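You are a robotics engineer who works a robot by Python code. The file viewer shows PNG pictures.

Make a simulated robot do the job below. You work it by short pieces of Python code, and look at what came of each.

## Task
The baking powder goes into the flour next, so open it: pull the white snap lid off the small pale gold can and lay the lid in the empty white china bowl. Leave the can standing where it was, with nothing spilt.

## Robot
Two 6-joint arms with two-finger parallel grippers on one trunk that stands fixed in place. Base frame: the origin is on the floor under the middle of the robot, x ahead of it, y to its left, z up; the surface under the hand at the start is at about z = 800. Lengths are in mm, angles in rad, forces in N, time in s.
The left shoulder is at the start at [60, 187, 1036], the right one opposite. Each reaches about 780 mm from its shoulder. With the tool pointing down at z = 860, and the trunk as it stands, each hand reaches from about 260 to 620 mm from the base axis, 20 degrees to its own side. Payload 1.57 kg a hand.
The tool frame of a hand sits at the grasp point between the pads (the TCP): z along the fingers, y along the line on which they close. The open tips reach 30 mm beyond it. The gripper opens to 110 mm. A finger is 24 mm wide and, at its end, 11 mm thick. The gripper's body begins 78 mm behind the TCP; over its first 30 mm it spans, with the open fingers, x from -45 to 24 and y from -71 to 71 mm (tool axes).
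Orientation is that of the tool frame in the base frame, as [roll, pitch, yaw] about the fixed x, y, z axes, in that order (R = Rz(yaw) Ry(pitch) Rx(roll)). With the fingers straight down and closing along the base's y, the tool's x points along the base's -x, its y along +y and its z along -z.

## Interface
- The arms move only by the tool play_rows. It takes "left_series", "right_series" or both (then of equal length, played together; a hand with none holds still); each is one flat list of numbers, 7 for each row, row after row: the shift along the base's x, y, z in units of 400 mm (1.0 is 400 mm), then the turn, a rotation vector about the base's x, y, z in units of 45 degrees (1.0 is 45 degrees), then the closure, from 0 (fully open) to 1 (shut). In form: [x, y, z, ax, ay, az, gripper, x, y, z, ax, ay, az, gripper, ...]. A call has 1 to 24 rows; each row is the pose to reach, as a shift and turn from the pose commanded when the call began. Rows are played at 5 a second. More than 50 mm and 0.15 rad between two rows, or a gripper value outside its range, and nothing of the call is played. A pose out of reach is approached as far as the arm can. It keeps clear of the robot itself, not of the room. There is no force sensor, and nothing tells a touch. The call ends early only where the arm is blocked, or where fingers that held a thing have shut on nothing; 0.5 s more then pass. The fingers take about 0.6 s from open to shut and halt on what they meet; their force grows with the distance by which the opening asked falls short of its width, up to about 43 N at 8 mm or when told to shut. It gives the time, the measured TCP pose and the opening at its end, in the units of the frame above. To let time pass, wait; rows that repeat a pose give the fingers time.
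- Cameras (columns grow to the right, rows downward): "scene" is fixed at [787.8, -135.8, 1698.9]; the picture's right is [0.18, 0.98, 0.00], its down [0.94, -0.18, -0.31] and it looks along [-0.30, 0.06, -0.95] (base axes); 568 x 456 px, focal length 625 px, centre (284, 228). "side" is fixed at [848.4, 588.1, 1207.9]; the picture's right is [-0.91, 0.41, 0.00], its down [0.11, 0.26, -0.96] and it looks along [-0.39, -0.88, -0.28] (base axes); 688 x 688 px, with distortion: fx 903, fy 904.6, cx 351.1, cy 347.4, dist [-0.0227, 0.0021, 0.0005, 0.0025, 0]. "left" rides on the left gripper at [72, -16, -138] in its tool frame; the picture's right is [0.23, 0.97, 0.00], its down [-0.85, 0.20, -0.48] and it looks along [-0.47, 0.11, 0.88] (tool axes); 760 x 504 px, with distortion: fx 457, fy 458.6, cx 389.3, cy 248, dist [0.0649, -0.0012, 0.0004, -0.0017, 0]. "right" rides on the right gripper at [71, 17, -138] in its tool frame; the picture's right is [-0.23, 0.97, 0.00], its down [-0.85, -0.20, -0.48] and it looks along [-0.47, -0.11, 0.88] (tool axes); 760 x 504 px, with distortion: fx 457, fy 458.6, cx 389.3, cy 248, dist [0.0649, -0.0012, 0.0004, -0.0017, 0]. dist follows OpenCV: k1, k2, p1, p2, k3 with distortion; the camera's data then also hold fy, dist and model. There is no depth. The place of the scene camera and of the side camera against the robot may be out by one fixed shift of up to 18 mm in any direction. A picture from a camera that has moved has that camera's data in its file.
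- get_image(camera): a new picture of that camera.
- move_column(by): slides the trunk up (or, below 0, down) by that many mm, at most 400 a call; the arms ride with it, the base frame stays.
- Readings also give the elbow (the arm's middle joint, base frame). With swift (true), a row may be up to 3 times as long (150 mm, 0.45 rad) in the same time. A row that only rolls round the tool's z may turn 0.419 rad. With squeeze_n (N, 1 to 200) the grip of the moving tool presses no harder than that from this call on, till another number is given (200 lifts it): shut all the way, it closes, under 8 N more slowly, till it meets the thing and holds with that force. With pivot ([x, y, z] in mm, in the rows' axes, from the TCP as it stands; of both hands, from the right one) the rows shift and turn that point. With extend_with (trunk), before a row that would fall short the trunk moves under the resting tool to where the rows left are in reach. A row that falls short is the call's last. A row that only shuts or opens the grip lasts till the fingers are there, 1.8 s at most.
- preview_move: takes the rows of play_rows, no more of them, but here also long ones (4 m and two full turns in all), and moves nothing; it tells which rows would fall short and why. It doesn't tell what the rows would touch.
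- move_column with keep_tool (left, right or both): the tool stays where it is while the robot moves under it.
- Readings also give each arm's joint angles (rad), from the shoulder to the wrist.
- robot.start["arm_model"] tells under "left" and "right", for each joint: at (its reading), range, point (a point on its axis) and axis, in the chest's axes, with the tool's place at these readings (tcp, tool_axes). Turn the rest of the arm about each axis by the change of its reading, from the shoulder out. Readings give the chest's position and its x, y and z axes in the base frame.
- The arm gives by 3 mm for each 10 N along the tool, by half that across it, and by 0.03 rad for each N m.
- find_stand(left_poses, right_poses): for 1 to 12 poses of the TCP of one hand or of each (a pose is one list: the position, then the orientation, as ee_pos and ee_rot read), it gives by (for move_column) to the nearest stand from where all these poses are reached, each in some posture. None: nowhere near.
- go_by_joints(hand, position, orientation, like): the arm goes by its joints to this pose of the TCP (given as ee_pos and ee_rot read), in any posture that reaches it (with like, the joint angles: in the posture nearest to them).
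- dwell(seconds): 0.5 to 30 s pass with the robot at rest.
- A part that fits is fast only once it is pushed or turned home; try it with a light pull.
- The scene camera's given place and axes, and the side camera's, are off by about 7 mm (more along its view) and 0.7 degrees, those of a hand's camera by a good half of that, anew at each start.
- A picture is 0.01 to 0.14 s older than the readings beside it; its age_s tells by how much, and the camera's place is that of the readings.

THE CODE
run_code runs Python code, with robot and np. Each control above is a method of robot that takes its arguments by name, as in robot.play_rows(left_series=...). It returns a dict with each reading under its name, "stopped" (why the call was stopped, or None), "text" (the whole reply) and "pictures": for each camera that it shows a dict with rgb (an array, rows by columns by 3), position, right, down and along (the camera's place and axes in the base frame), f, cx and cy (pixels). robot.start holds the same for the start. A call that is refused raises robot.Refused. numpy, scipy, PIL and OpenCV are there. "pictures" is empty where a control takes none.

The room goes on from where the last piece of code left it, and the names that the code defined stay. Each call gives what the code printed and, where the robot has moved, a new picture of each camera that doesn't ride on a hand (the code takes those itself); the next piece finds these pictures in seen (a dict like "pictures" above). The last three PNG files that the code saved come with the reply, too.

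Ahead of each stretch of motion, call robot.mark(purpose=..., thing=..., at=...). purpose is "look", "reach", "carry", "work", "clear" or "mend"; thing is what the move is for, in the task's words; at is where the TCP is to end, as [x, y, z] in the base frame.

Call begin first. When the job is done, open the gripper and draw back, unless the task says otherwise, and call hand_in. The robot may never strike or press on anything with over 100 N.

Request:
begin()

```text
The code runs in /workdir/runs/start0.
clock: 0.0
left_ee_pos: [472.4, 152.3, 1136.0]
left_ee_rot: [-3.141, -0.001, 3.141]
left_finger_gap: 109.7
left_joint angles: [-0.086, 0.641, 0.0, 0.501, 0.002, 1.997, 0.086]
left_elbow: [255.8, 172.2, 1244.2]
right_ee_pos: [485.0, -286.8, 1085.5]
right_ee_rot: [-3.141, -0.002, -3.141]
right_finger_gap: 110.1
right_joint angles: [0.229, 0.625, 0.0, 0.752, 0.0, 1.765, -0.229]
right_elbow: [249.0, -230.1, 1247.3]
trunk travel left (down, up): [-564.0, 426.0]
chest position: [1.2, -0.2, 1035.2]
chest axes: [[1.0, 0.0, -0.0017], [0.0, 1.0, 0.0004], [0.0017, -0.0004, 1.0]]
at 0 s; pictures: scene, side
```

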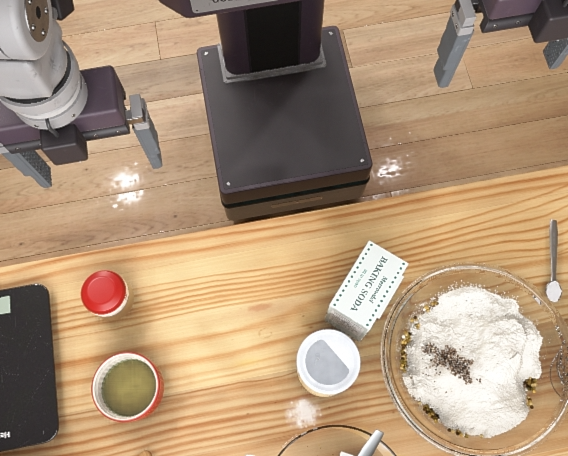

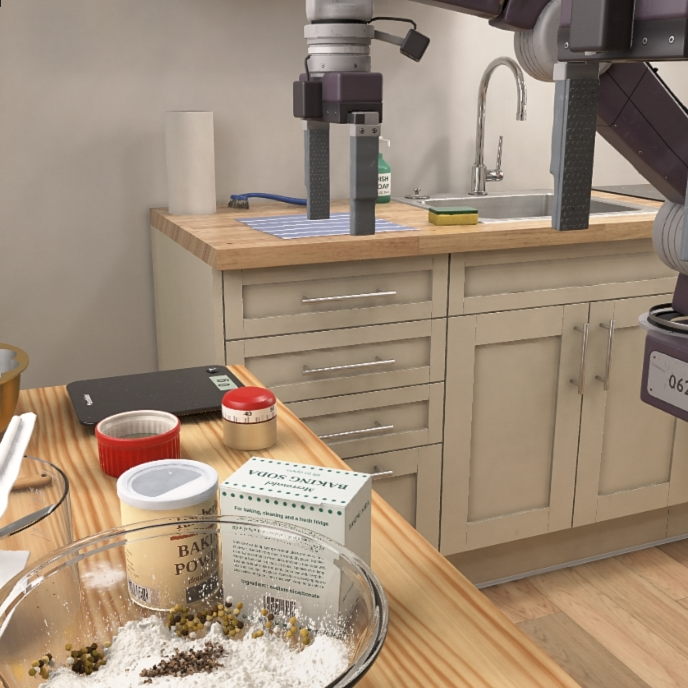

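```python
from PIL import Image
import cv2, json
print(robot.start.keys())
print(robot.start['text'])
print(robot.start['arm_model'])
P={}
for c in ['left','right','scene','side']:
    r=robot.get_image(camera=c)
    p=r['pictures'][c]; P[c]=p
    print(c,{k:v for k,v in p.items() if k!='rgb'})
Image.fromarray(P['left']['rgb']).save('l0.png')
Image.fromarray(P['right']['rgb']).save('r0.png')
Image.fromarray(P['scene']['rgb']).resize((1420,1140),Image.LANCZOS).save('s0.png')
```

```text
dict_keys(['stopped', 'text', 'clock', 'left_ee_pos', 'left_ee_rot', 'left_finger_gap', 'left_joint angles', 'left_elbow', 'right_ee_pos', 'right_ee_rot', 'right_finger_gap', 'right_joint angles', 'right_elbow', 'trunk travel left (down, up)', 'chest position', 'chest axes', 'pictures', 'arm_model'])
clock: 0.0
left_ee_pos: [472.4, 152.3, 1136.0]
left_ee_rot: [-3.141, -0.001, 3.141]
left_finger_gap: 109.7
left_joint angles: [-0.086, 0.641, 0.0, 0.501, 0.002, 1.997, 0.086]
left_elbow: [255.8, 172.2, 1244.2]
right_ee_pos: [485.0, -286.8, 1085.5]
right_ee_rot: [-3.141, -0.002, -3.141]
right_finger_gap: 110.1
right_joint angles: [0.229, 0.625, 0.0, 0.752, 0.0, 1.765, -0.229]
right_elbow: [249.0, -230.1, 1247.3]
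trunk travel left (down, up): [-564.0, 426.0]
chest position: [1.2, -0.2, 1035.2]
chest axes: [[1.0, 0.0, -0.0017], [0.0, 1.0, 0.0004], [0.0017, -0.0004, 1.0]]
{'left': {'at': [-0.08482, 0.64019, 0.0, 0.50161, 0.00105, 1.99735, 0.085], 'range': [[-2.25147, 2.25147], [-0.31416, 2.70526], [0.0, 0.0], [0.03491, 2.56563], [-2.86234, 2.86234], [-0.95993, 2.00713], [-3.00197, 3.00197]], 'point': [[58.4, 187.7, -99.6], [58.2, 187.7, 0.4], [109.1, 183.4, 69.2], [254.6, 171.1, 209.9], [313.5, 166.1, 273.8], [468.2, 152.9, 345.2], [468.5, 152.8, 275.2]], 'axis': [[-0.0017, 0.0004, 1.0], [0.0848, 0.9964, -0.0002], [0.0, 0.0, 0.0], [0.0848, 0.9964, -0.0002], [-0.9054, 0.077, -0.4176], [0.0852, 0.9964, -0.0011], [-0.0041, 0.0015, 1.0]], 'slides': [False, False, False, False, False, False, False], 'tcp': [469.2, 152.6, 102.2], 'tool_axes': [[-1.0, 0.0003, -0.0041], [0.0003, 1.0, -0.0015], [0.0041, -0.0015, -1.0]]}, 'right': {'at': [0.22846, 0.625, 0.0, 0.75154, 0.00017, 1.76435, -0.22864], 'range': [[-2.25147, 2.25147], [-0.31416, 2.70526], [0.0, 0.0], [0.03491, 2.56563], [-2.86234, 2.86234], [-0.95993, 2.00713], [-3.00197, 3.00197]], 'point': [[58.4, -187.0, -99.5], [58.2, -187.0, 0.5], [106.9, -198.3, 70.1], [247.0, -230.9, 213.0], [317.5, -247.3, 261.4], [480.8, -285.3, 294.7], [480.9, -285.3, 224.7]], 'axis': [[0.0017, -0.0004, -1.0], [0.2266, 0.974, 0.0], [0.0, 0.0, 0.0], [0.2266, 0.974, 0.0], [0.9553, -0.2222, 0.1948], [0.2265, 0.974, 0.0001], [0.0024, -0.0004, -1.0]], 'slides': [False, False, False, False, False, False, False], 'tcp': [481.3, -285.4, 51.7], 'tool_axes': [[-1.0, 0.0, -0.0024], [0.0, 1.0, -0.0004], [0.0024, -0.0004, -1.0]]}}
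left {'position': array([ 402.8,  135.1, 1273.9]), 'right': array([-0.2259,  0.9741, -0.0011]), 'down': array([0.8554, 0.199 , 0.4783]), 'along': array([ 0.4661,  0.1071, -0.8781]), 'f': 457.0, 'cx': 389.3, 'cy': 248.0, 'fy': 458.6, 'dist': array([ 0.0649, -0.0012,  0.0004, -0.0017,  0.    ]), 'model': 'radial', 'age_s': 0.032}
right {'position': array([ 413.7, -270.7, 1223.3]), 'right': array([2.267e-01, 9.740e-01, 6.000e-04]), 'down': array([ 0.855 , -0.1992,  0.4787]), 'along': array([ 0.4664, -0.108 , -0.8779]), 'f': 457.0, 'cx': 389.3, 'cy': 248.0, 'fy': 458.6, 'dist': array([ 0.0649, -0.0012,  0.0004, -0.0017,  0.    ]), 'model': 'radial', 'age_s': 0.044}
scene {'position': array([ 787.8, -135.8, 1698.9]), 'right': array([0.1849, 0.9828, 0.    ]), 'down': array([ 0.9357, -0.1761, -0.3059]), 'along': array([-0.3006,  0.0566, -0.9521]), 'f': 625.4, 'cx': 284.0, 'cy': 228.0, 'age_s': 0.072}
side {'position': array([ 848.4,  588.1, 1207.9]), 'right': array([-0.9142,  0.4053,  0.    ]), 'down': array([ 0.1149,  0.2591, -0.959 ]), 'along': array([-0.3886, -0.8767, -0.2834]), 'f': 903.0, 'cx': 351.1, 'cy': 347.4, 'fy': 904.6, 'dist': array([-0.0227,  0.0021,  0.0005,  0.0025,  0.    ]), 'model': 'radial', 'age_s': 0.065}
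at 0 s; pictures: l0.png, r0.png, s0.png
```

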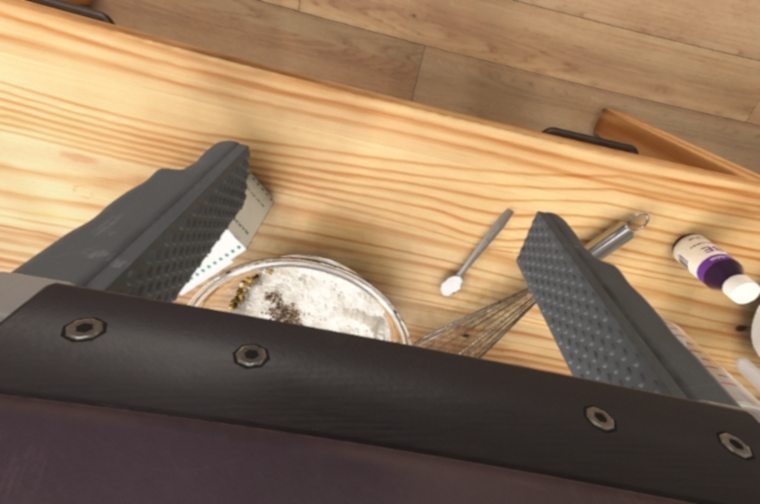

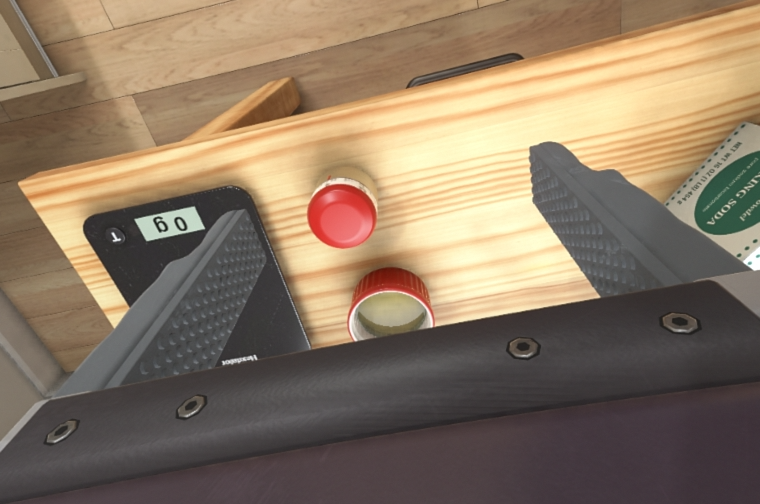

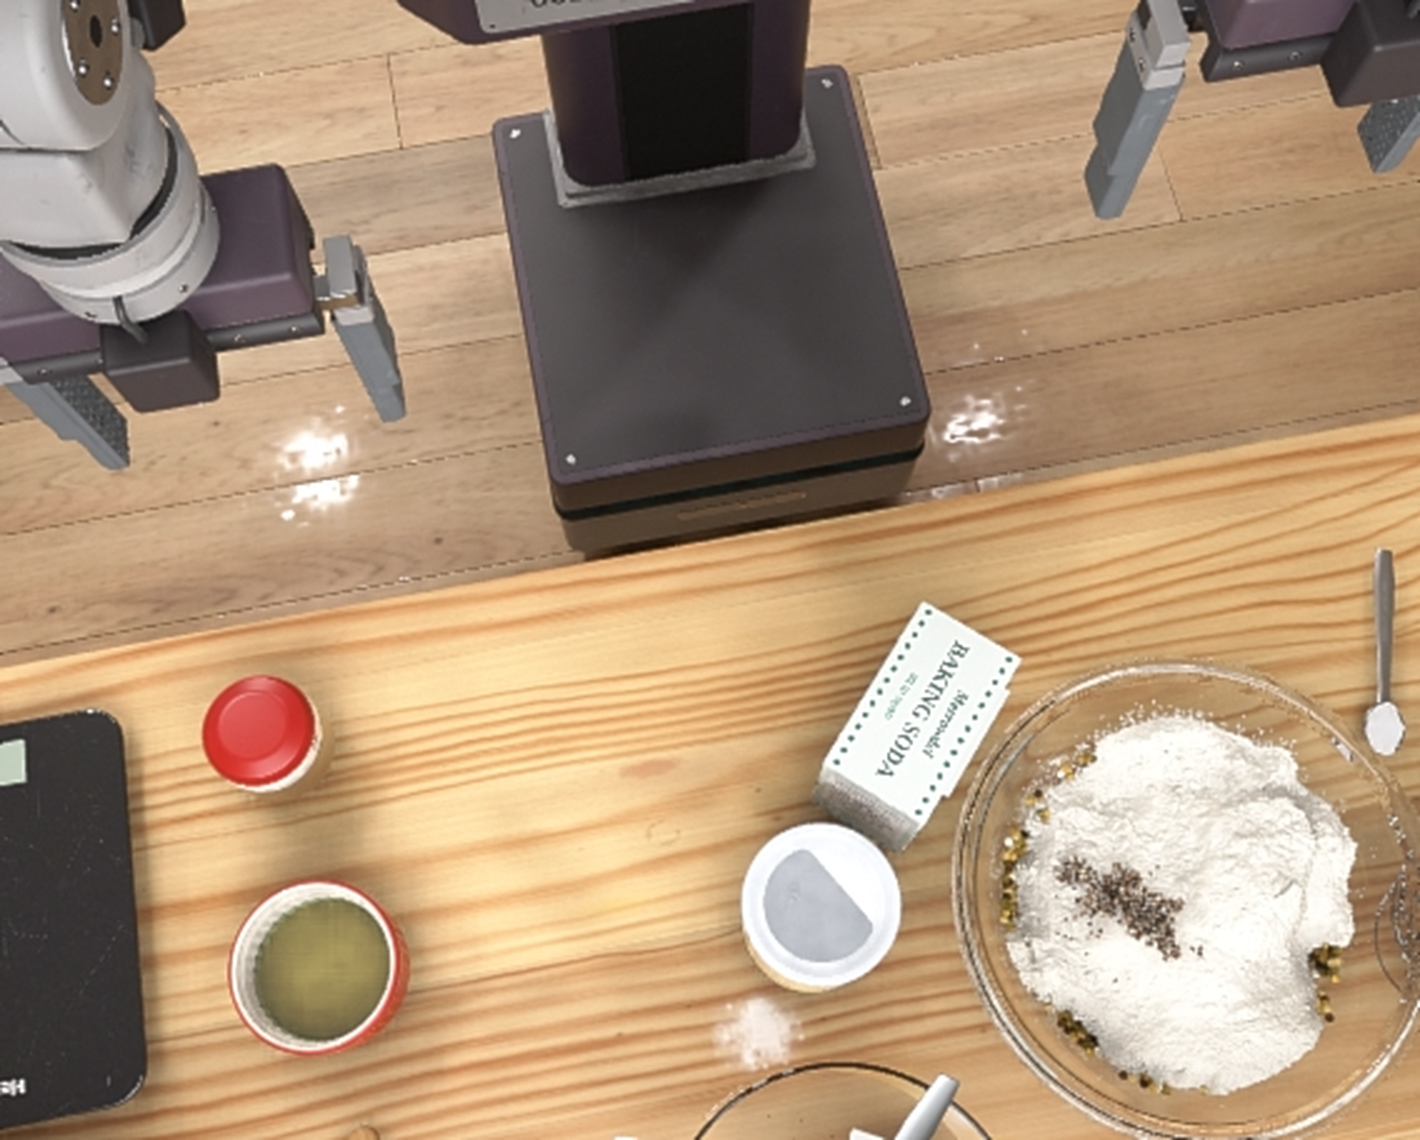

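```python
def ray(p,u,v):
    fy=p.get('fy',p['f'])
    K=np.array([[p['f'],0,p['cx']],[0,fy,p['cy']],[0,0,1.]])
    d=np.array(p.get('dist',np.zeros(5)),float)
    x,y=cv2.undistortPoints(np.array([[[u,v]]],float),K,d)[0,0]
    r=x*p['right']+y*p['down']+p['along']
    return p['position'],r/np.linalg.norm(r)
def onz(p,u,v,z):
    o,r=ray(p,u,v); return o+r*(z-o[2])/r[2]
def proj(p,X):
    X=np.atleast_2d(np.array(X,float))-p['position']
    c=np.stack([X@p['right'],X@p['down'],X@p['along']],1)
    fy=p.get('fy',p['f'])
    K=np.array([[p['f'],0,p['cx']],[0,fy,p['cy']],[0,0,1.]])
    d=np.array(p.get('dist',np.zeros(5)),float)
    return cv2.projectPoints(c,np.zeros(3),np.zeros(3),K,d)[0][:,0]
def tri(*obs):
    A=np.zeros((3,3));b=np.zeros(3);rs=[]
    for p,u,v in obs:
        o,r=ray(p,u,v);M=np.eye(3)-np.outer(r,r);A+=M;b+=M@o;rs.append((o,M))
    X=np.linalg.solve(A,b)
    return X.round(1),[round(np.linalg.norm(M@(X-o)),1) for o,M in rs]
def crop(p,box,s,name):
    im=Image.fromarray(p['rgb'] if isinstance(p,dict) else p).crop(box); im=im.resize((int(im.width*s),int(im.height*s)),Image.BICUBIC); im.save(name)
S,D,L,R_=P['scene'],P['side'],P['left'],P['right']
print('lid',tri((S,328.5,362),(D,168,480)))
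print('timer',tri((S,103.5,292),(D,249,396),(R_,341,215)))
for z in (800,850): print('white',onz(L,755,325,z), onz(L,750,375,z))
crop(D,(90,430,400,650),4,'a.png')
crop(S,(270,220,440,430),6,'b.png')
crop(L,(620,200,760,440),4,'c.png')
```

```text
lid (array([718.3, -66.3, 906.4]), [np.float64(1.8), np.float64(1.8)])
timer (array([ 564.6, -346.1,  862.7]), [np.float64(3.9), np.float64(3.1), np.float64(2.2)])
white [656.91197136 662.17616947 800.        ] [731.94362274 703.13630038 800.        ]
white [630.10125482 606.56568525 850.        ] [697.21650492 643.20421551 850.        ]
at 0 s; pictures: a.png, b.png, c.png
```

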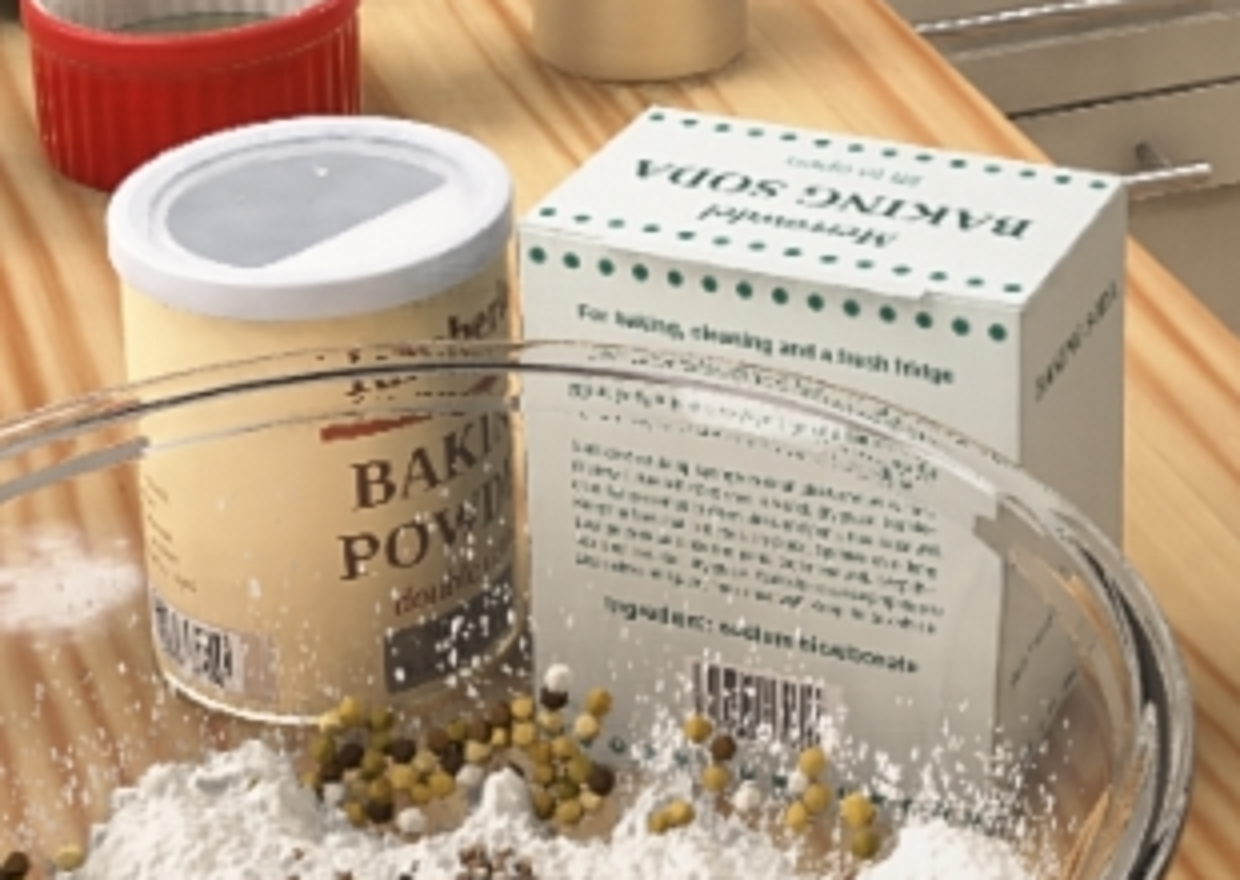

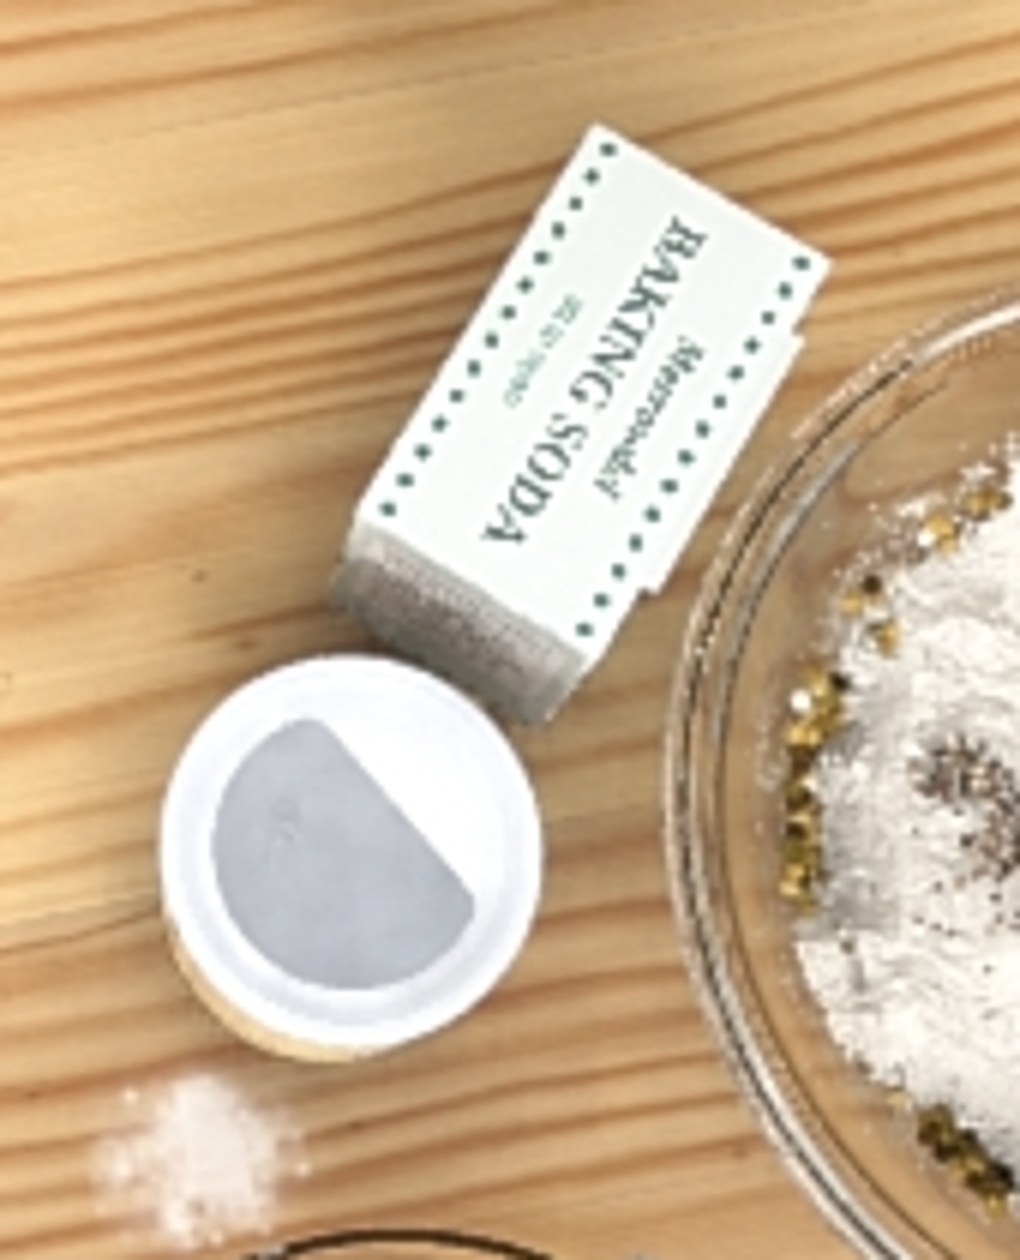

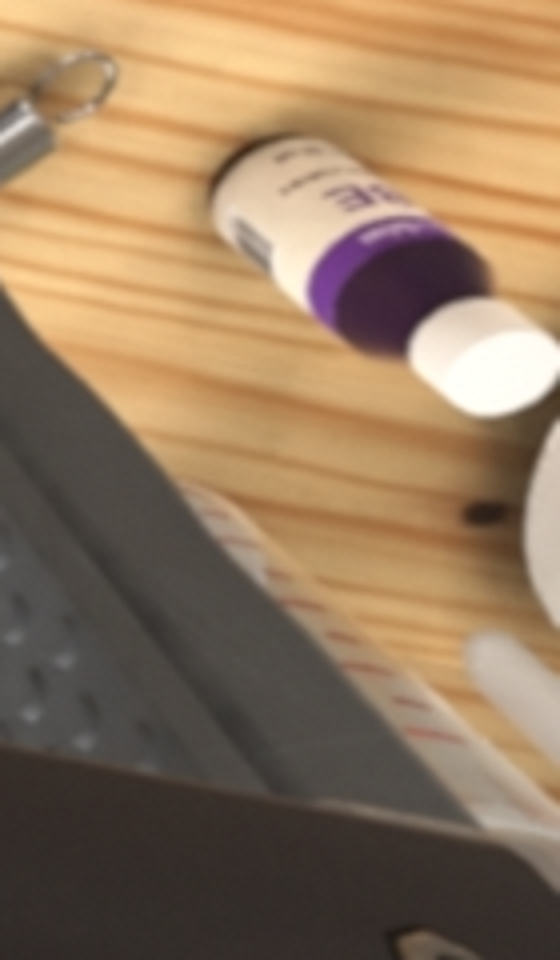

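```python
crop(D,(0,300,220,688),3,'a.png')
crop(S,(100,380,568,456),3,'b.png')
# box top corners
sb=lambda x,y:(270+x/6-0.5,220+y/6-0.5)
da=lambda x,y:(90+x/4-0.5,430+y/4-0.5)
for s,d in [((595,122),(1125,177)),((832,262),(1023,305)),((593,660),(519,224)),((357,517),(654,105))]:
    print(tri((S,*sb(*s)),(D,*da(*d))))
for u,v in [(0,267),(284,216),(567,166)]: print('edge',onz(S,u,v,800))
for z in (880,900,920):print('bowl',onz(S,381,352,z),onz(S,470,264,z),onz(S,330,425,z),onz(S,378,432,z))
print('ramekin',onz(S,127,387,845),'timer',onz(S,103.5,292,862))
print('lid',[onz(S,*sb(*q),906).round(1) for q in [(160,850),(545,850),(352,654),(352,1046)]])
print('can bottom', onz(D,*da(300,724),800))
```

```text
(array([578.3,  15.6, 920.6]), [np.float64(0.0), np.float64(0.0)])
(array([618.2,  58.3, 921.1]), [np.float64(0.1), np.float64(0.1)])
(array([690.8, -10.9, 920.5]), [np.float64(0.9), np.float64(0.9)])
(array([651.8, -52.6, 920.9]), [np.float64(1.6), np.float64(1.6)])
edge [ 485.86274373 -506.66124476  800.        ]
edge [485.18012853 -78.82119176 800.        ]
edge [485.79223077 370.11133687 800.        ]
bowl [717.93973943   4.98919301 880.        ] [625.87330392 150.27397479 880.        ] [793.84841806 -78.45783563 880.        ] [813.03017926 -21.45540988 880.        ]
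bowl [719.64593703   1.55069764 900.        ] [629.82804067 143.28718825 900.        ] [793.70069751 -79.85830368 900.        ] [812.41398243 -24.24804854 900.        ]
bowl [721.35213462  -1.88779773 920.        ] [633.78277741 136.30040171 920.        ] [793.55297695 -81.25877173 920.        ] [811.7977856  -27.04068721 920.        ]
ramekin [ 697.31893888 -330.55720066  845.        ] timer [ 568.05674306 -344.36220457  862.        ]
lid [array([ 711.6, -106. ,  906. ]), array([726.4, -27.4, 906. ]), array([679.2, -58.4, 906. ]), array([757.5, -74.9, 906. ])]
can bottom [728.78981006 -52.97680123 800.        ]
at 0 s; pictures: a.png, b.png
```

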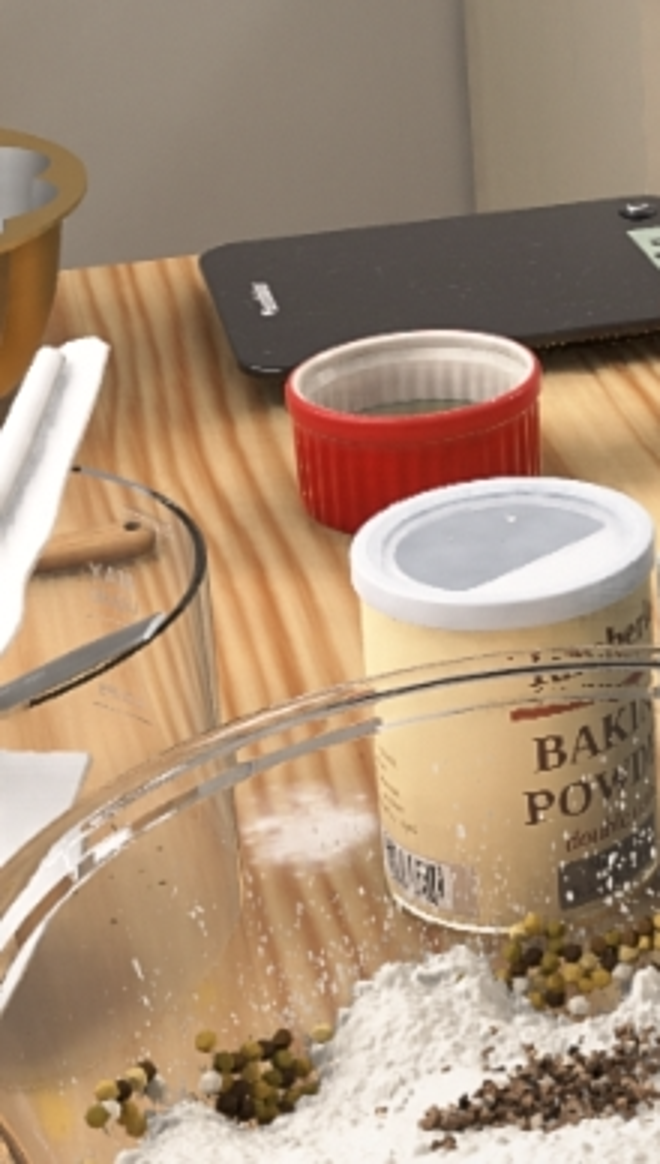

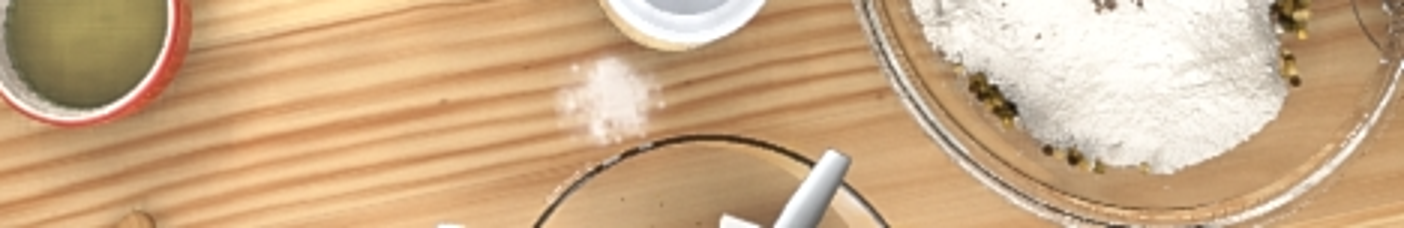

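```python
from scipy.spatial.transform import Rotation as Rot
from PIL import ImageDraw
st=robot.start
def pose(r,h): return np.array(r[h+'_ee_pos'],float),Rot.from_euler('xyz',r[h+'_ee_rot']).as_matrix()
def boxpts(x,y,z): return np.array([[a,b,c] for a in x for b in y for c in z],float)
EDG=[(0,1),(2,3),(4,5),(6,7),(0,2),(1,3),(4,6),(5,7),(0,4),(1,5),(2,6),(3,7)]
def overlay(p,box,s,name,boxes=(),polys=()):
    im=Image.fromarray(p['rgb']).crop(box); im=im.resize((int(im.width*s),int(im.height*s)),Image.BICUBIC)
    d=ImageDraw.Draw(im)
    f=lambda X:(proj(p,X)+0.5-np.array(box[:2]))*s
    for B in boxes:
        q=f(B)
        for a,b in EDG:d.line([tuple(q[a]),tuple(q[b])],fill=(0,255,0))
    for B in polys:
        q=f(B); d.line([tuple(a) for a in q],fill=(255,0,255))
    if name: im.save(name)
    return im
def handboxes(r,h):
    t,R=pose(r,h);g=r[h+'_finger_gap']/2
    return [t+B@R.T for B in [boxpts((-12,12),(g,g+11),(-78,30)),boxpts((-12,12),(-g-11,-g),(-78,30)),boxpts((-45,24),(-71,71),(-108,-78))]]
hb=handboxes(st,'left')+handboxes(st,'right')
overlay(D,(270,0,450,250),5,'a.png',hb);overlay(D,(520,0,688,250),5,'b.png',hb)
a=overlay(S,(0,0,190,210),5,None,hb);b=overlay(S,(420,0,568,210),5,None,hb)
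im=Image.new('RGB',(a.width+b.width,a.height));im.paste(a,(0,0));im.paste(b,(a.width,0));im.save('c.png')
```

```text
at 0 s; pictures: a.png, b.png, c.png
```

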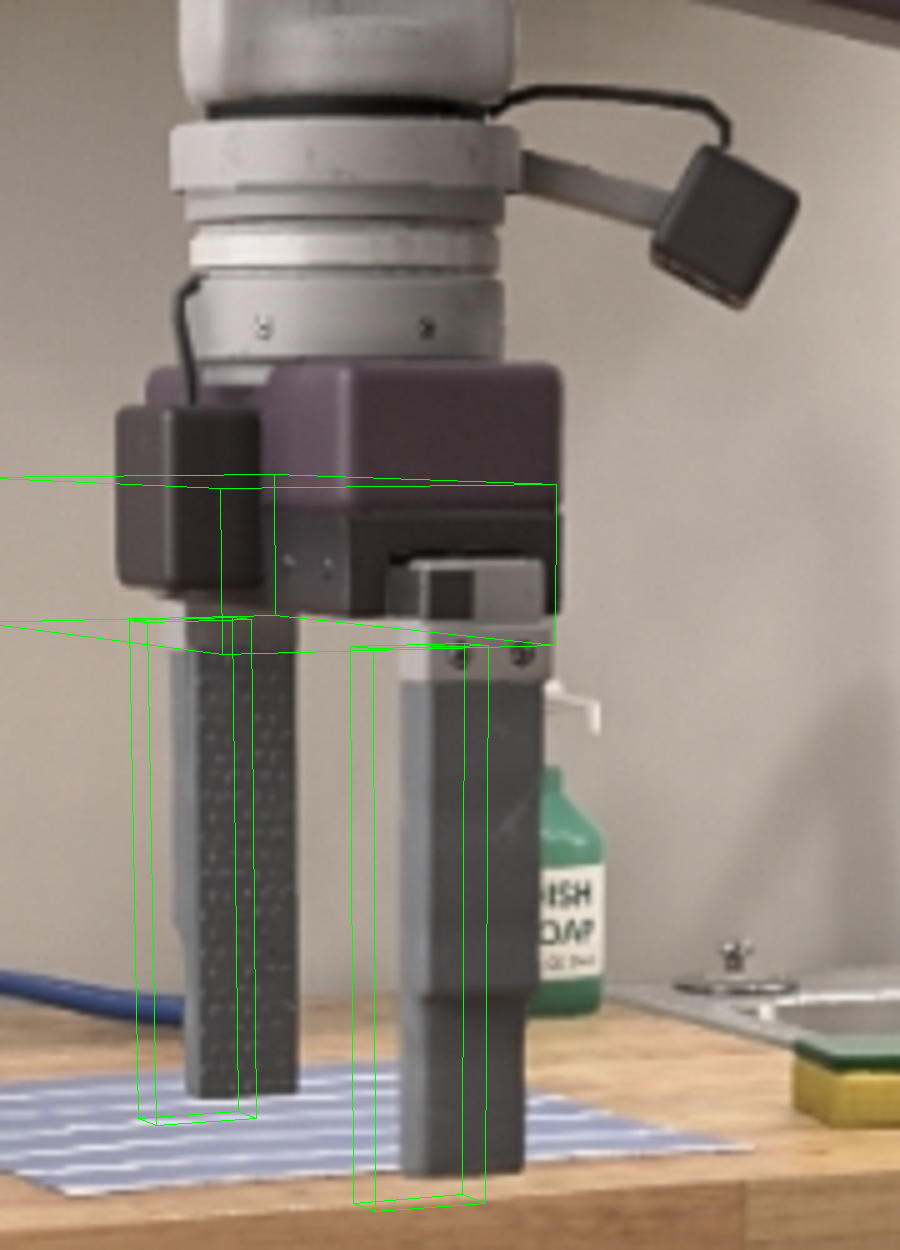

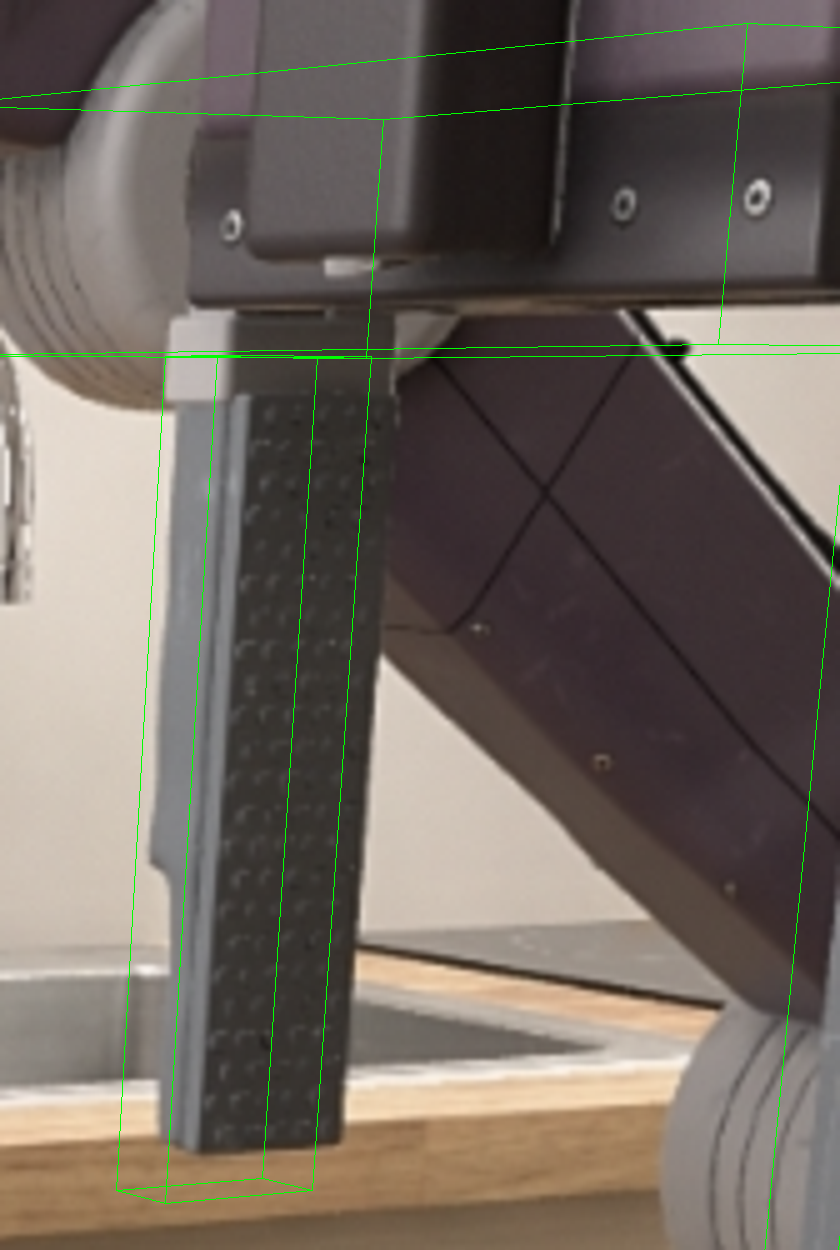

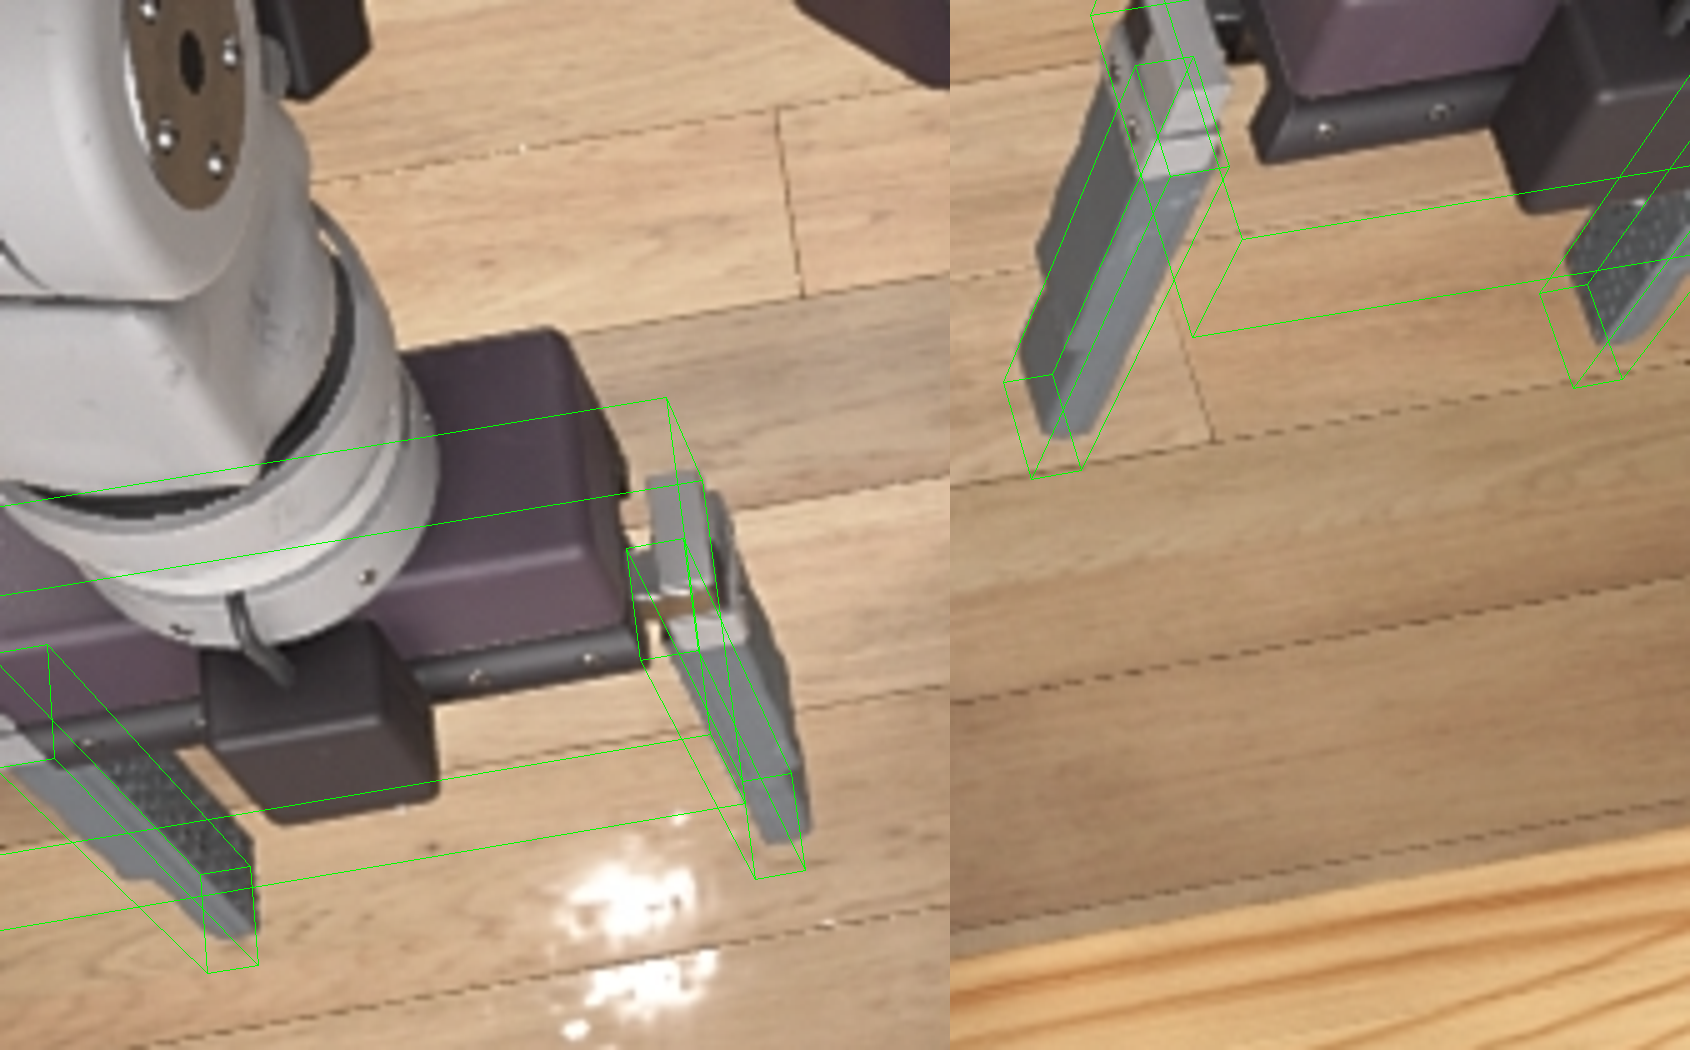

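```python
def two(p,b1,b2,s,name,hb=()):
    a=overlay(p,b1,s,None,hb);b=overlay(p,b2,s,None,hb)
    im=Image.new('RGB',(a.width+b.width,max(a.height,b.height)));im.paste(a,(0,0));im.paste(b,(a.width,0));im.save(name)
two(L,(160,120,300,300),(430,180,590,320),5,'a.png',hb[:2])
two(R_,(180,170,390,350),(500,110,760,290),3.5,'b.png',hb[3:5])
two(S,(0,250,180,456),(520,200,568,320),5,'c.png')
```

```text
at 0 s; pictures: a.png, b.png, c.png
```

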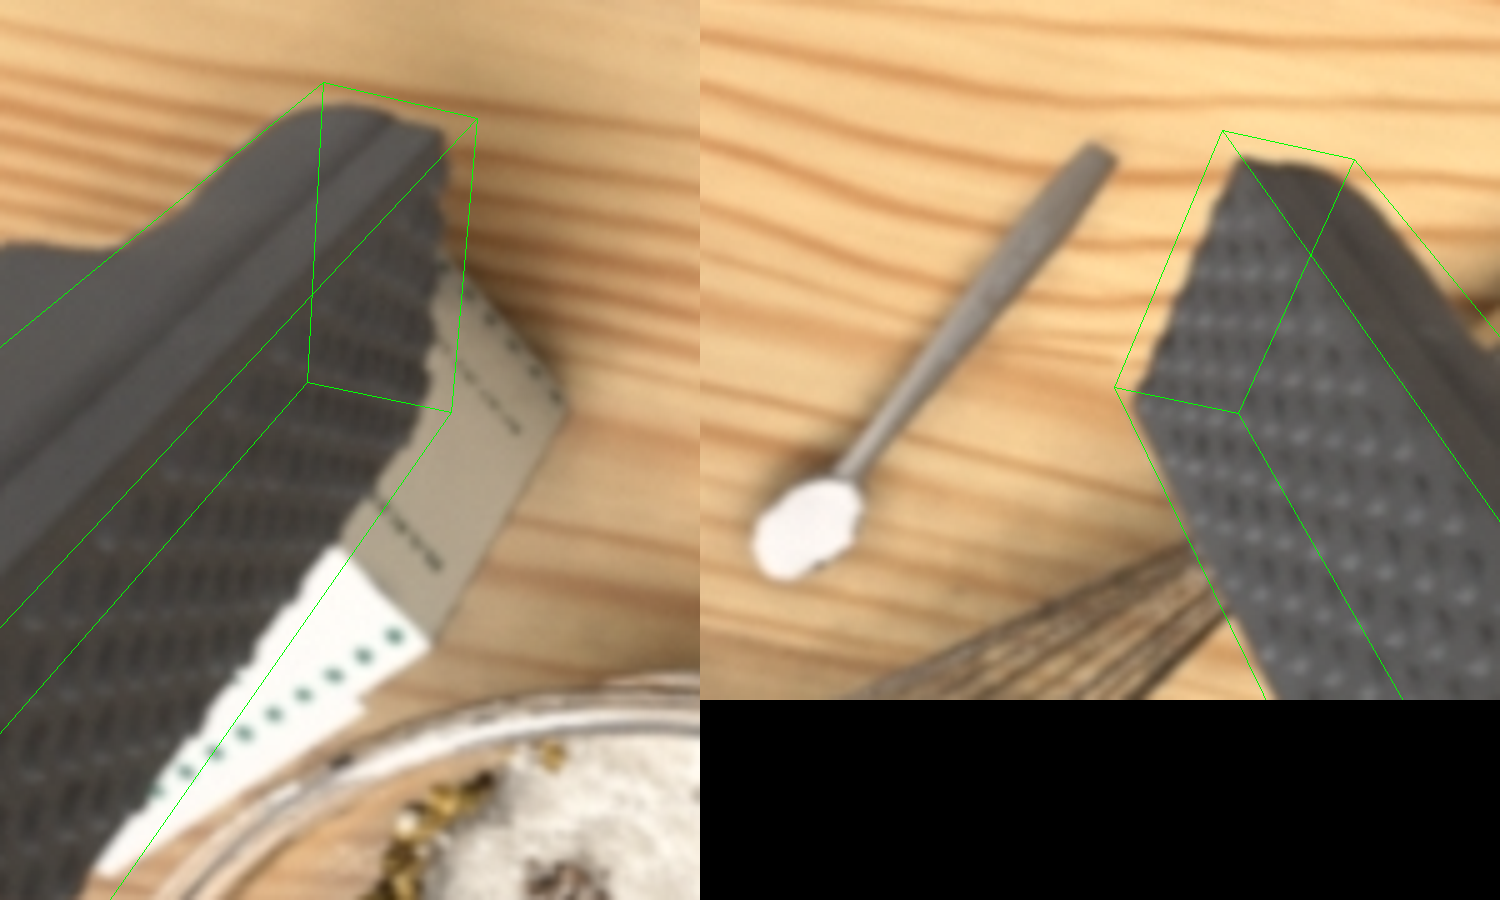

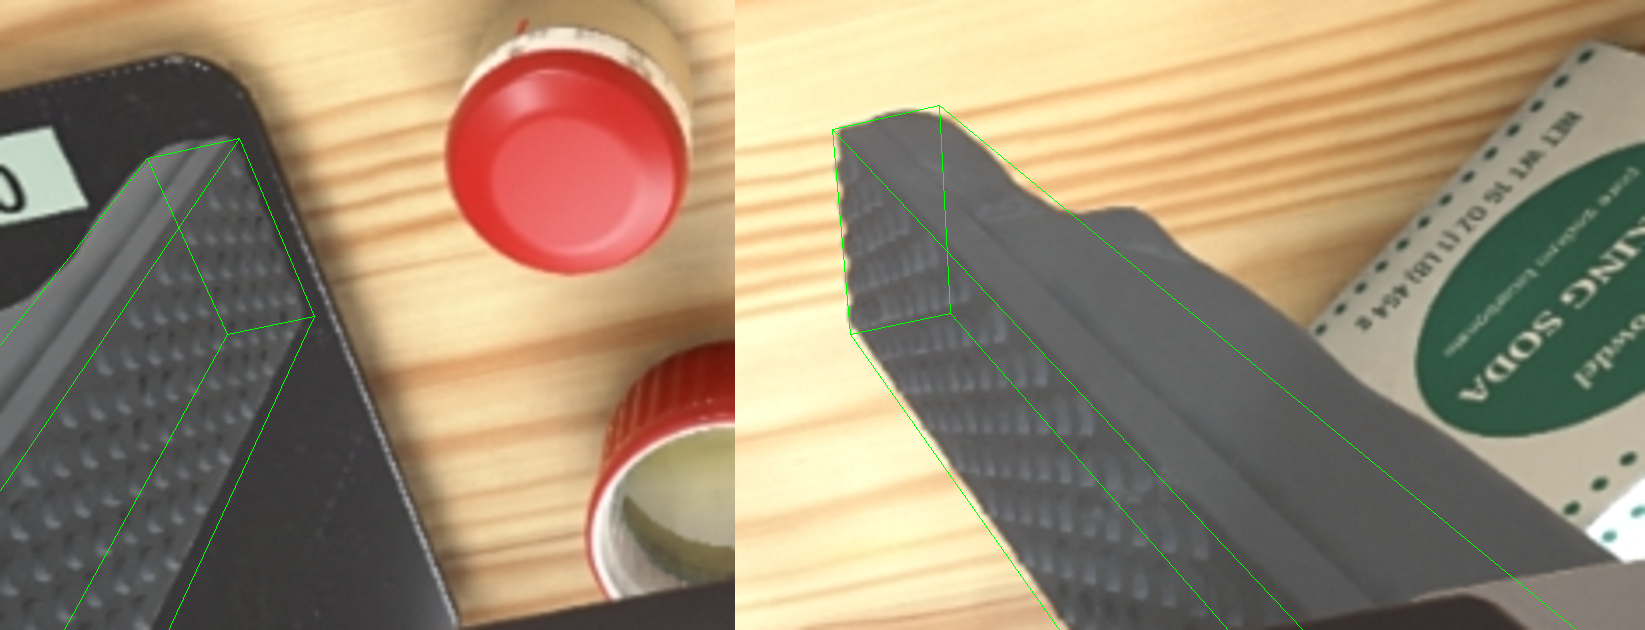

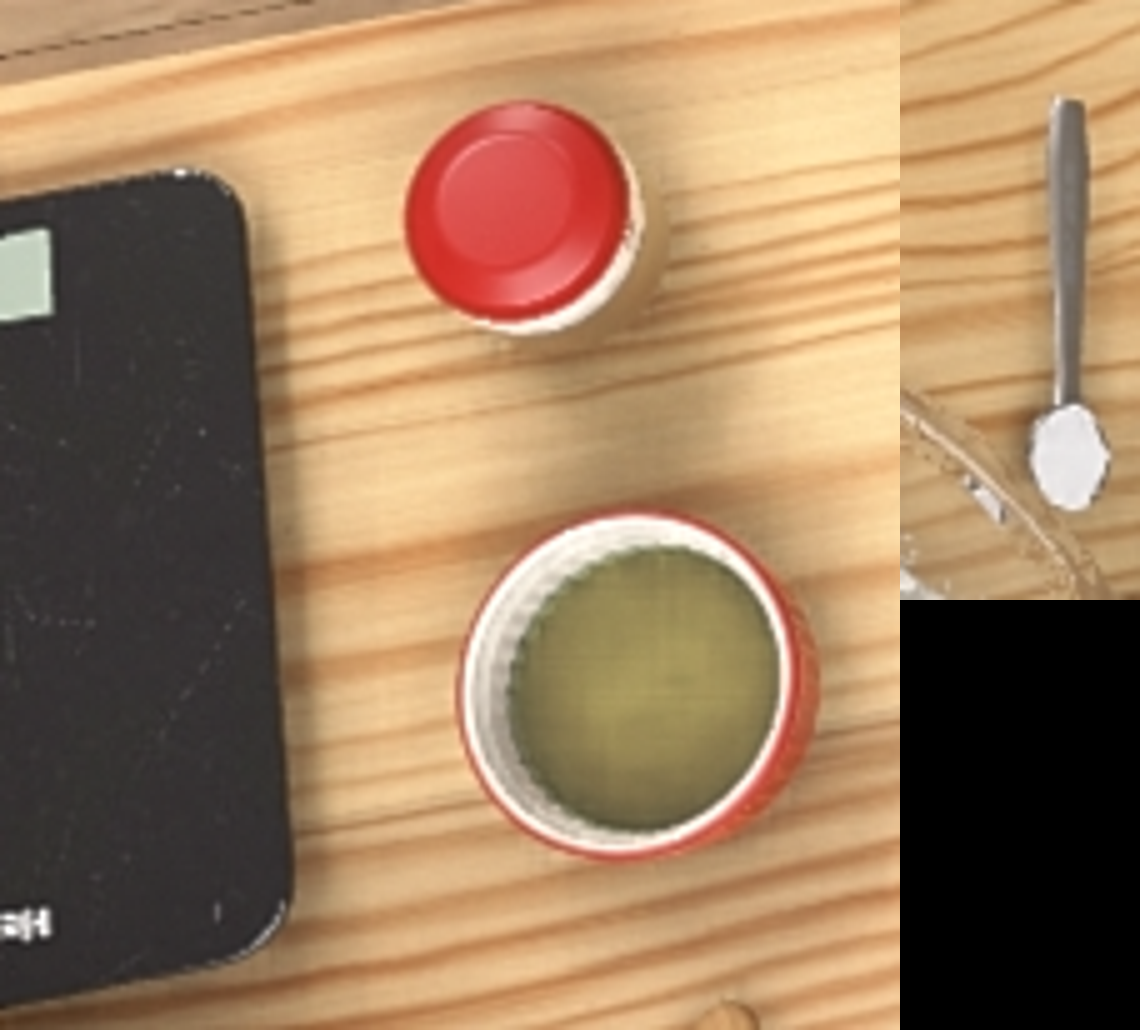

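```python
from scipy.optimize import least_squares
def px(box,s,x,y,off=0): return (box[0]+(x-off)/s-0.5,box[1]+y/s-0.5)
def toolpt(r,h,p):
    t,R=pose(r,h); return t+R@np.array(p,float)
KN=[] # cam, pic, uv, X, sigma
def kn(c,p,uv,X,s=1.): KN.append((c,p,np.array(uv),X,s))
for uv,h,q in [((197,1099),'right',(-12,-55,30)),((299,1093),'right',(12,-55,30)),((420,1178),'right',(-12,66,30)),((525,1171),'right',(12,66,30))]: kn('side',D,px((270,0),5,*uv),toolpt(st,h,q))
for uv,h,q in [((195,1153),'left',(-12,-55,30)),((342,1143),'left',(12,-55,30))]: kn('side',D,px((520,0),5,*uv),toolpt(st,h,q))
for uv,h,q in [((765,845),'right',(-12,55,30)),((811,836),'right',(-12,66,30)),((257,935),'right',(-12,-55,30))]: kn('scene',S,px((0,0),5,*uv),toolpt(st,h,q))
for uv,h,q in [((1040,438),'left',(-12,-66,30)),((1088,433),'left',(-12,-55,30)),((1598,347),'left',(-12,55,30))]: kn('scene',S,px((420,0),5,*uv,950),toolpt(st,h,q))
for uv,q in [((445,128),(12,-55,30)),((421,418),(-12,-55,30))]: kn('left',L,px((160,120),5,*uv),toolpt(st,'left',q),2)
for uv,q in [((1238,156),(12,55,30)),((1133,405),(-12,55,30))]: kn('left',L,px((430,180),5,*uv,700),toolpt(st,'left',q),2)
for uv,q in [((232,135),(12,-55,30)),((307,312),(-12,-55,30))]: kn('right',R_,px((180,170),3.5,*uv),toolpt(st,'right',q),2)
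for uv,q in [((838,128),(12,55,30)),((855,330),(-12,55,30))]: kn('right',R_,px((500,110),3.5,*uv,735),toolpt(st,'right',q),2)
UN={}
def un(n,c,p,uv,s=1.): UN.setdefault(n,[]).append((c,p,np.array(uv),s))
for i,(s,d) in enumerate([((595,122),(1125,177)),((832,262),(1023,305)),((593,660),(519,224)),((357,517),(654,105))]):
    un(f'box{i}','scene',S,sb(*s));un(f'box{i}','side',D,da(*d))
un('box1','left',L,px((160,120),5,432,645))
un('lid','scene',S,sb(352,850));un('lid','side',D,da(311,200))
un('timer','scene',S,px((0,250),5,505,200));un('timer','right',R_,px((180,170),3.5,565,183));un('timer','side',D,(249,393),3)
un('spoonend','scene',S,px((520,200),5,1068,98,900));un('spoonend','left',L,px((430,180),5,1104,150,700))
un('spoon','scene',S,px((520,200),5,1070,457,900));un('spoon','left',L,px((430,180),5,808,528,700))
un('disp0','scene',S,px((0,250),5,51,229));un('disp0','right',R_,px((180,170),3.5,52,127))
un('disp1','scene',S,px((0,250),5,54,313));un('disp1','right',R_,px((180,170),3.5,88,204))
CAMS=['scene','side','left','right']
def corr(p,v):
    M=np.stack([p['right'],p['down'],p['along']],1)
    M2=M@Rot.from_rotvec(np.radians(v[3:6])).as_matrix()
    q=dict(p);q['position']=p['position']+M@v[:3];q['right'],q['down'],q['along']=M2.T
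    return q
def ba(extra=None,x0e=()):
    global CV,PTS
    names=list(UN)
    x0=np.concatenate([np.zeros(24)]+[tri(*[(p,*uv) for c,p,uv,s in UN[n]])[0] for n in names]+[np.array(x0e,float)])
    def res(x):
        cv={c:x[6*i:6*i+6] for i,c in enumerate(CAMS)};r=[]
        for c in CAMS: r+=list(cv[c]/(np.array([9,9,11,.6,.6,.6]) if c in CAMS[:2] else np.array([2.5,2.5,4,.35,.35,.35])))
        for c,p,uv,X,s in KN: r+=list((proj(corr(p,cv[c]),X)[0]-uv)/s)
        for i,n in enumerate(names):
            for c,p,uv,s in UN[n]: r+=list((proj(corr(p,cv[c]),x[24+3*i:27+3*i])[0]-uv)/s)
        if extra: r+=list(extra(cv,x[24+3*len(names):]))
        return np.array(r)
    o=least_squares(res,x0,loss='soft_l1',f_scale=2)
    CV={c:o.x[6*i:6*i+6] for i,c in enumerate(CAMS)};PTS={n:o.x[24+3*i:27+3*i] for i,n in enumerate(names)}
    sd=np.sqrt(np.diag(np.linalg.inv(o.jac.T@o.jac)))
    print('rms',np.sqrt(np.mean(o.fun**2)),'max',np.abs(o.fun).max())
    for c in CAMS: print(c,CV[c].round(2))
    for i,n in enumerate(names): print(n,PTS[n].round(1),sd[24+3*i:27+3*i].round(1))
    if extra: print('extra',o.x[24+3*len(names):].round(1),sd[24+3*len(names):].round(1))
    return o.x[24+3*len(names):]
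np.set_printoptions(suppress=True,linewidth=160)
ba()
Sc,Dc,Lc,Rc=[corr(P[c],CV[c]) for c in CAMS]
b=PTS['box1'];print([ (z,proj(Lc,[b[0],b[1],z]).round(1)) for z in (795,800,805,810)],px((160,120),5,570,408))
b=PTS['box0'];print([ (z,proj(Rc,[b[0],b[1],z]).round(1)) for z in (795,800,805,810)],px((500,110),3.5,1585,38,735))
def circ(c,r,z,n=48): a=np.linspace(0,2*np.pi,n+1); return np.stack([c[0]+r*np.cos(a),c[1]+r*np.sin(a),0*a+z],1)
c=PTS['lid']
overlay(Dc,(0,400,400,688),3.5,'a.png',polys=[circ(c,40,c[2]),circ(c,40,c[2]-8),circ(c,38,800),circ((755,135),135,905),circ((862,-75),75,905)])
overlay(Sc,(260,220,568,456),4,'b.png',polys=[circ(c,40,c[2]),circ(c,38,800),circ((755,135),135,905),circ((862,-75),75,905)])
```

```text
rms 0.3950151843050018 max 1.196293536619896
scene [ 1.24  3.59  3.8  -0.3  -0.24  0.06]
side [-0.62  8.05 -7.84  0.05 -0.48 -0.03]
left [ 0.57 -1.7   4.79 -0.05 -0.02 -0.08]
right [ 0.25  0.26  2.08  0.04 -0.02 -0.08]
box0 [583.6  12.8 911.2] [1.3 1.3 1.7]
box1 [623.4  55.7 911.3] [1.2 1.  1.7]
box2 [697.1 -13.8 911.1] [1.4 1.3 2.1]
box3 [657.7 -55.7 911.9] [1.3 1.3 1.9]
lid [724.9 -69.9 897.4] [1.4 1.4 2.2]
timer [ 571.3 -350.4  861. ] [1.3 1.4 2.9]
spoonend [574.2 312.4 801.8] [1.9 2.8 5.2]
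spoon [680.2 275.3 809.3] [2.2 2.3 4.4]
disp0 [ 543.7 -490.3  816.9] [1.6 2.8 4.8]
disp1 [ 567.8 -491.3  815.6] [1.6 2.8 4.6]
[(795, array([[274.9, 198.2]])), (800, array([[273.9, 199.9]])), (805, array([[272.9, 201.7]])), (810, array([[271.8, 203.5]]))] (273.5, 201.1)
[(795, array([[741.7, 117.7]])), (800, array([[745.6, 119. ]])), (805, array([[749.6, 120.3]])), (810, array([[753.6, 121.6]]))] (742.3571428571429, 120.35714285714286)
at 0 s; pictures: a.png, b.png
```

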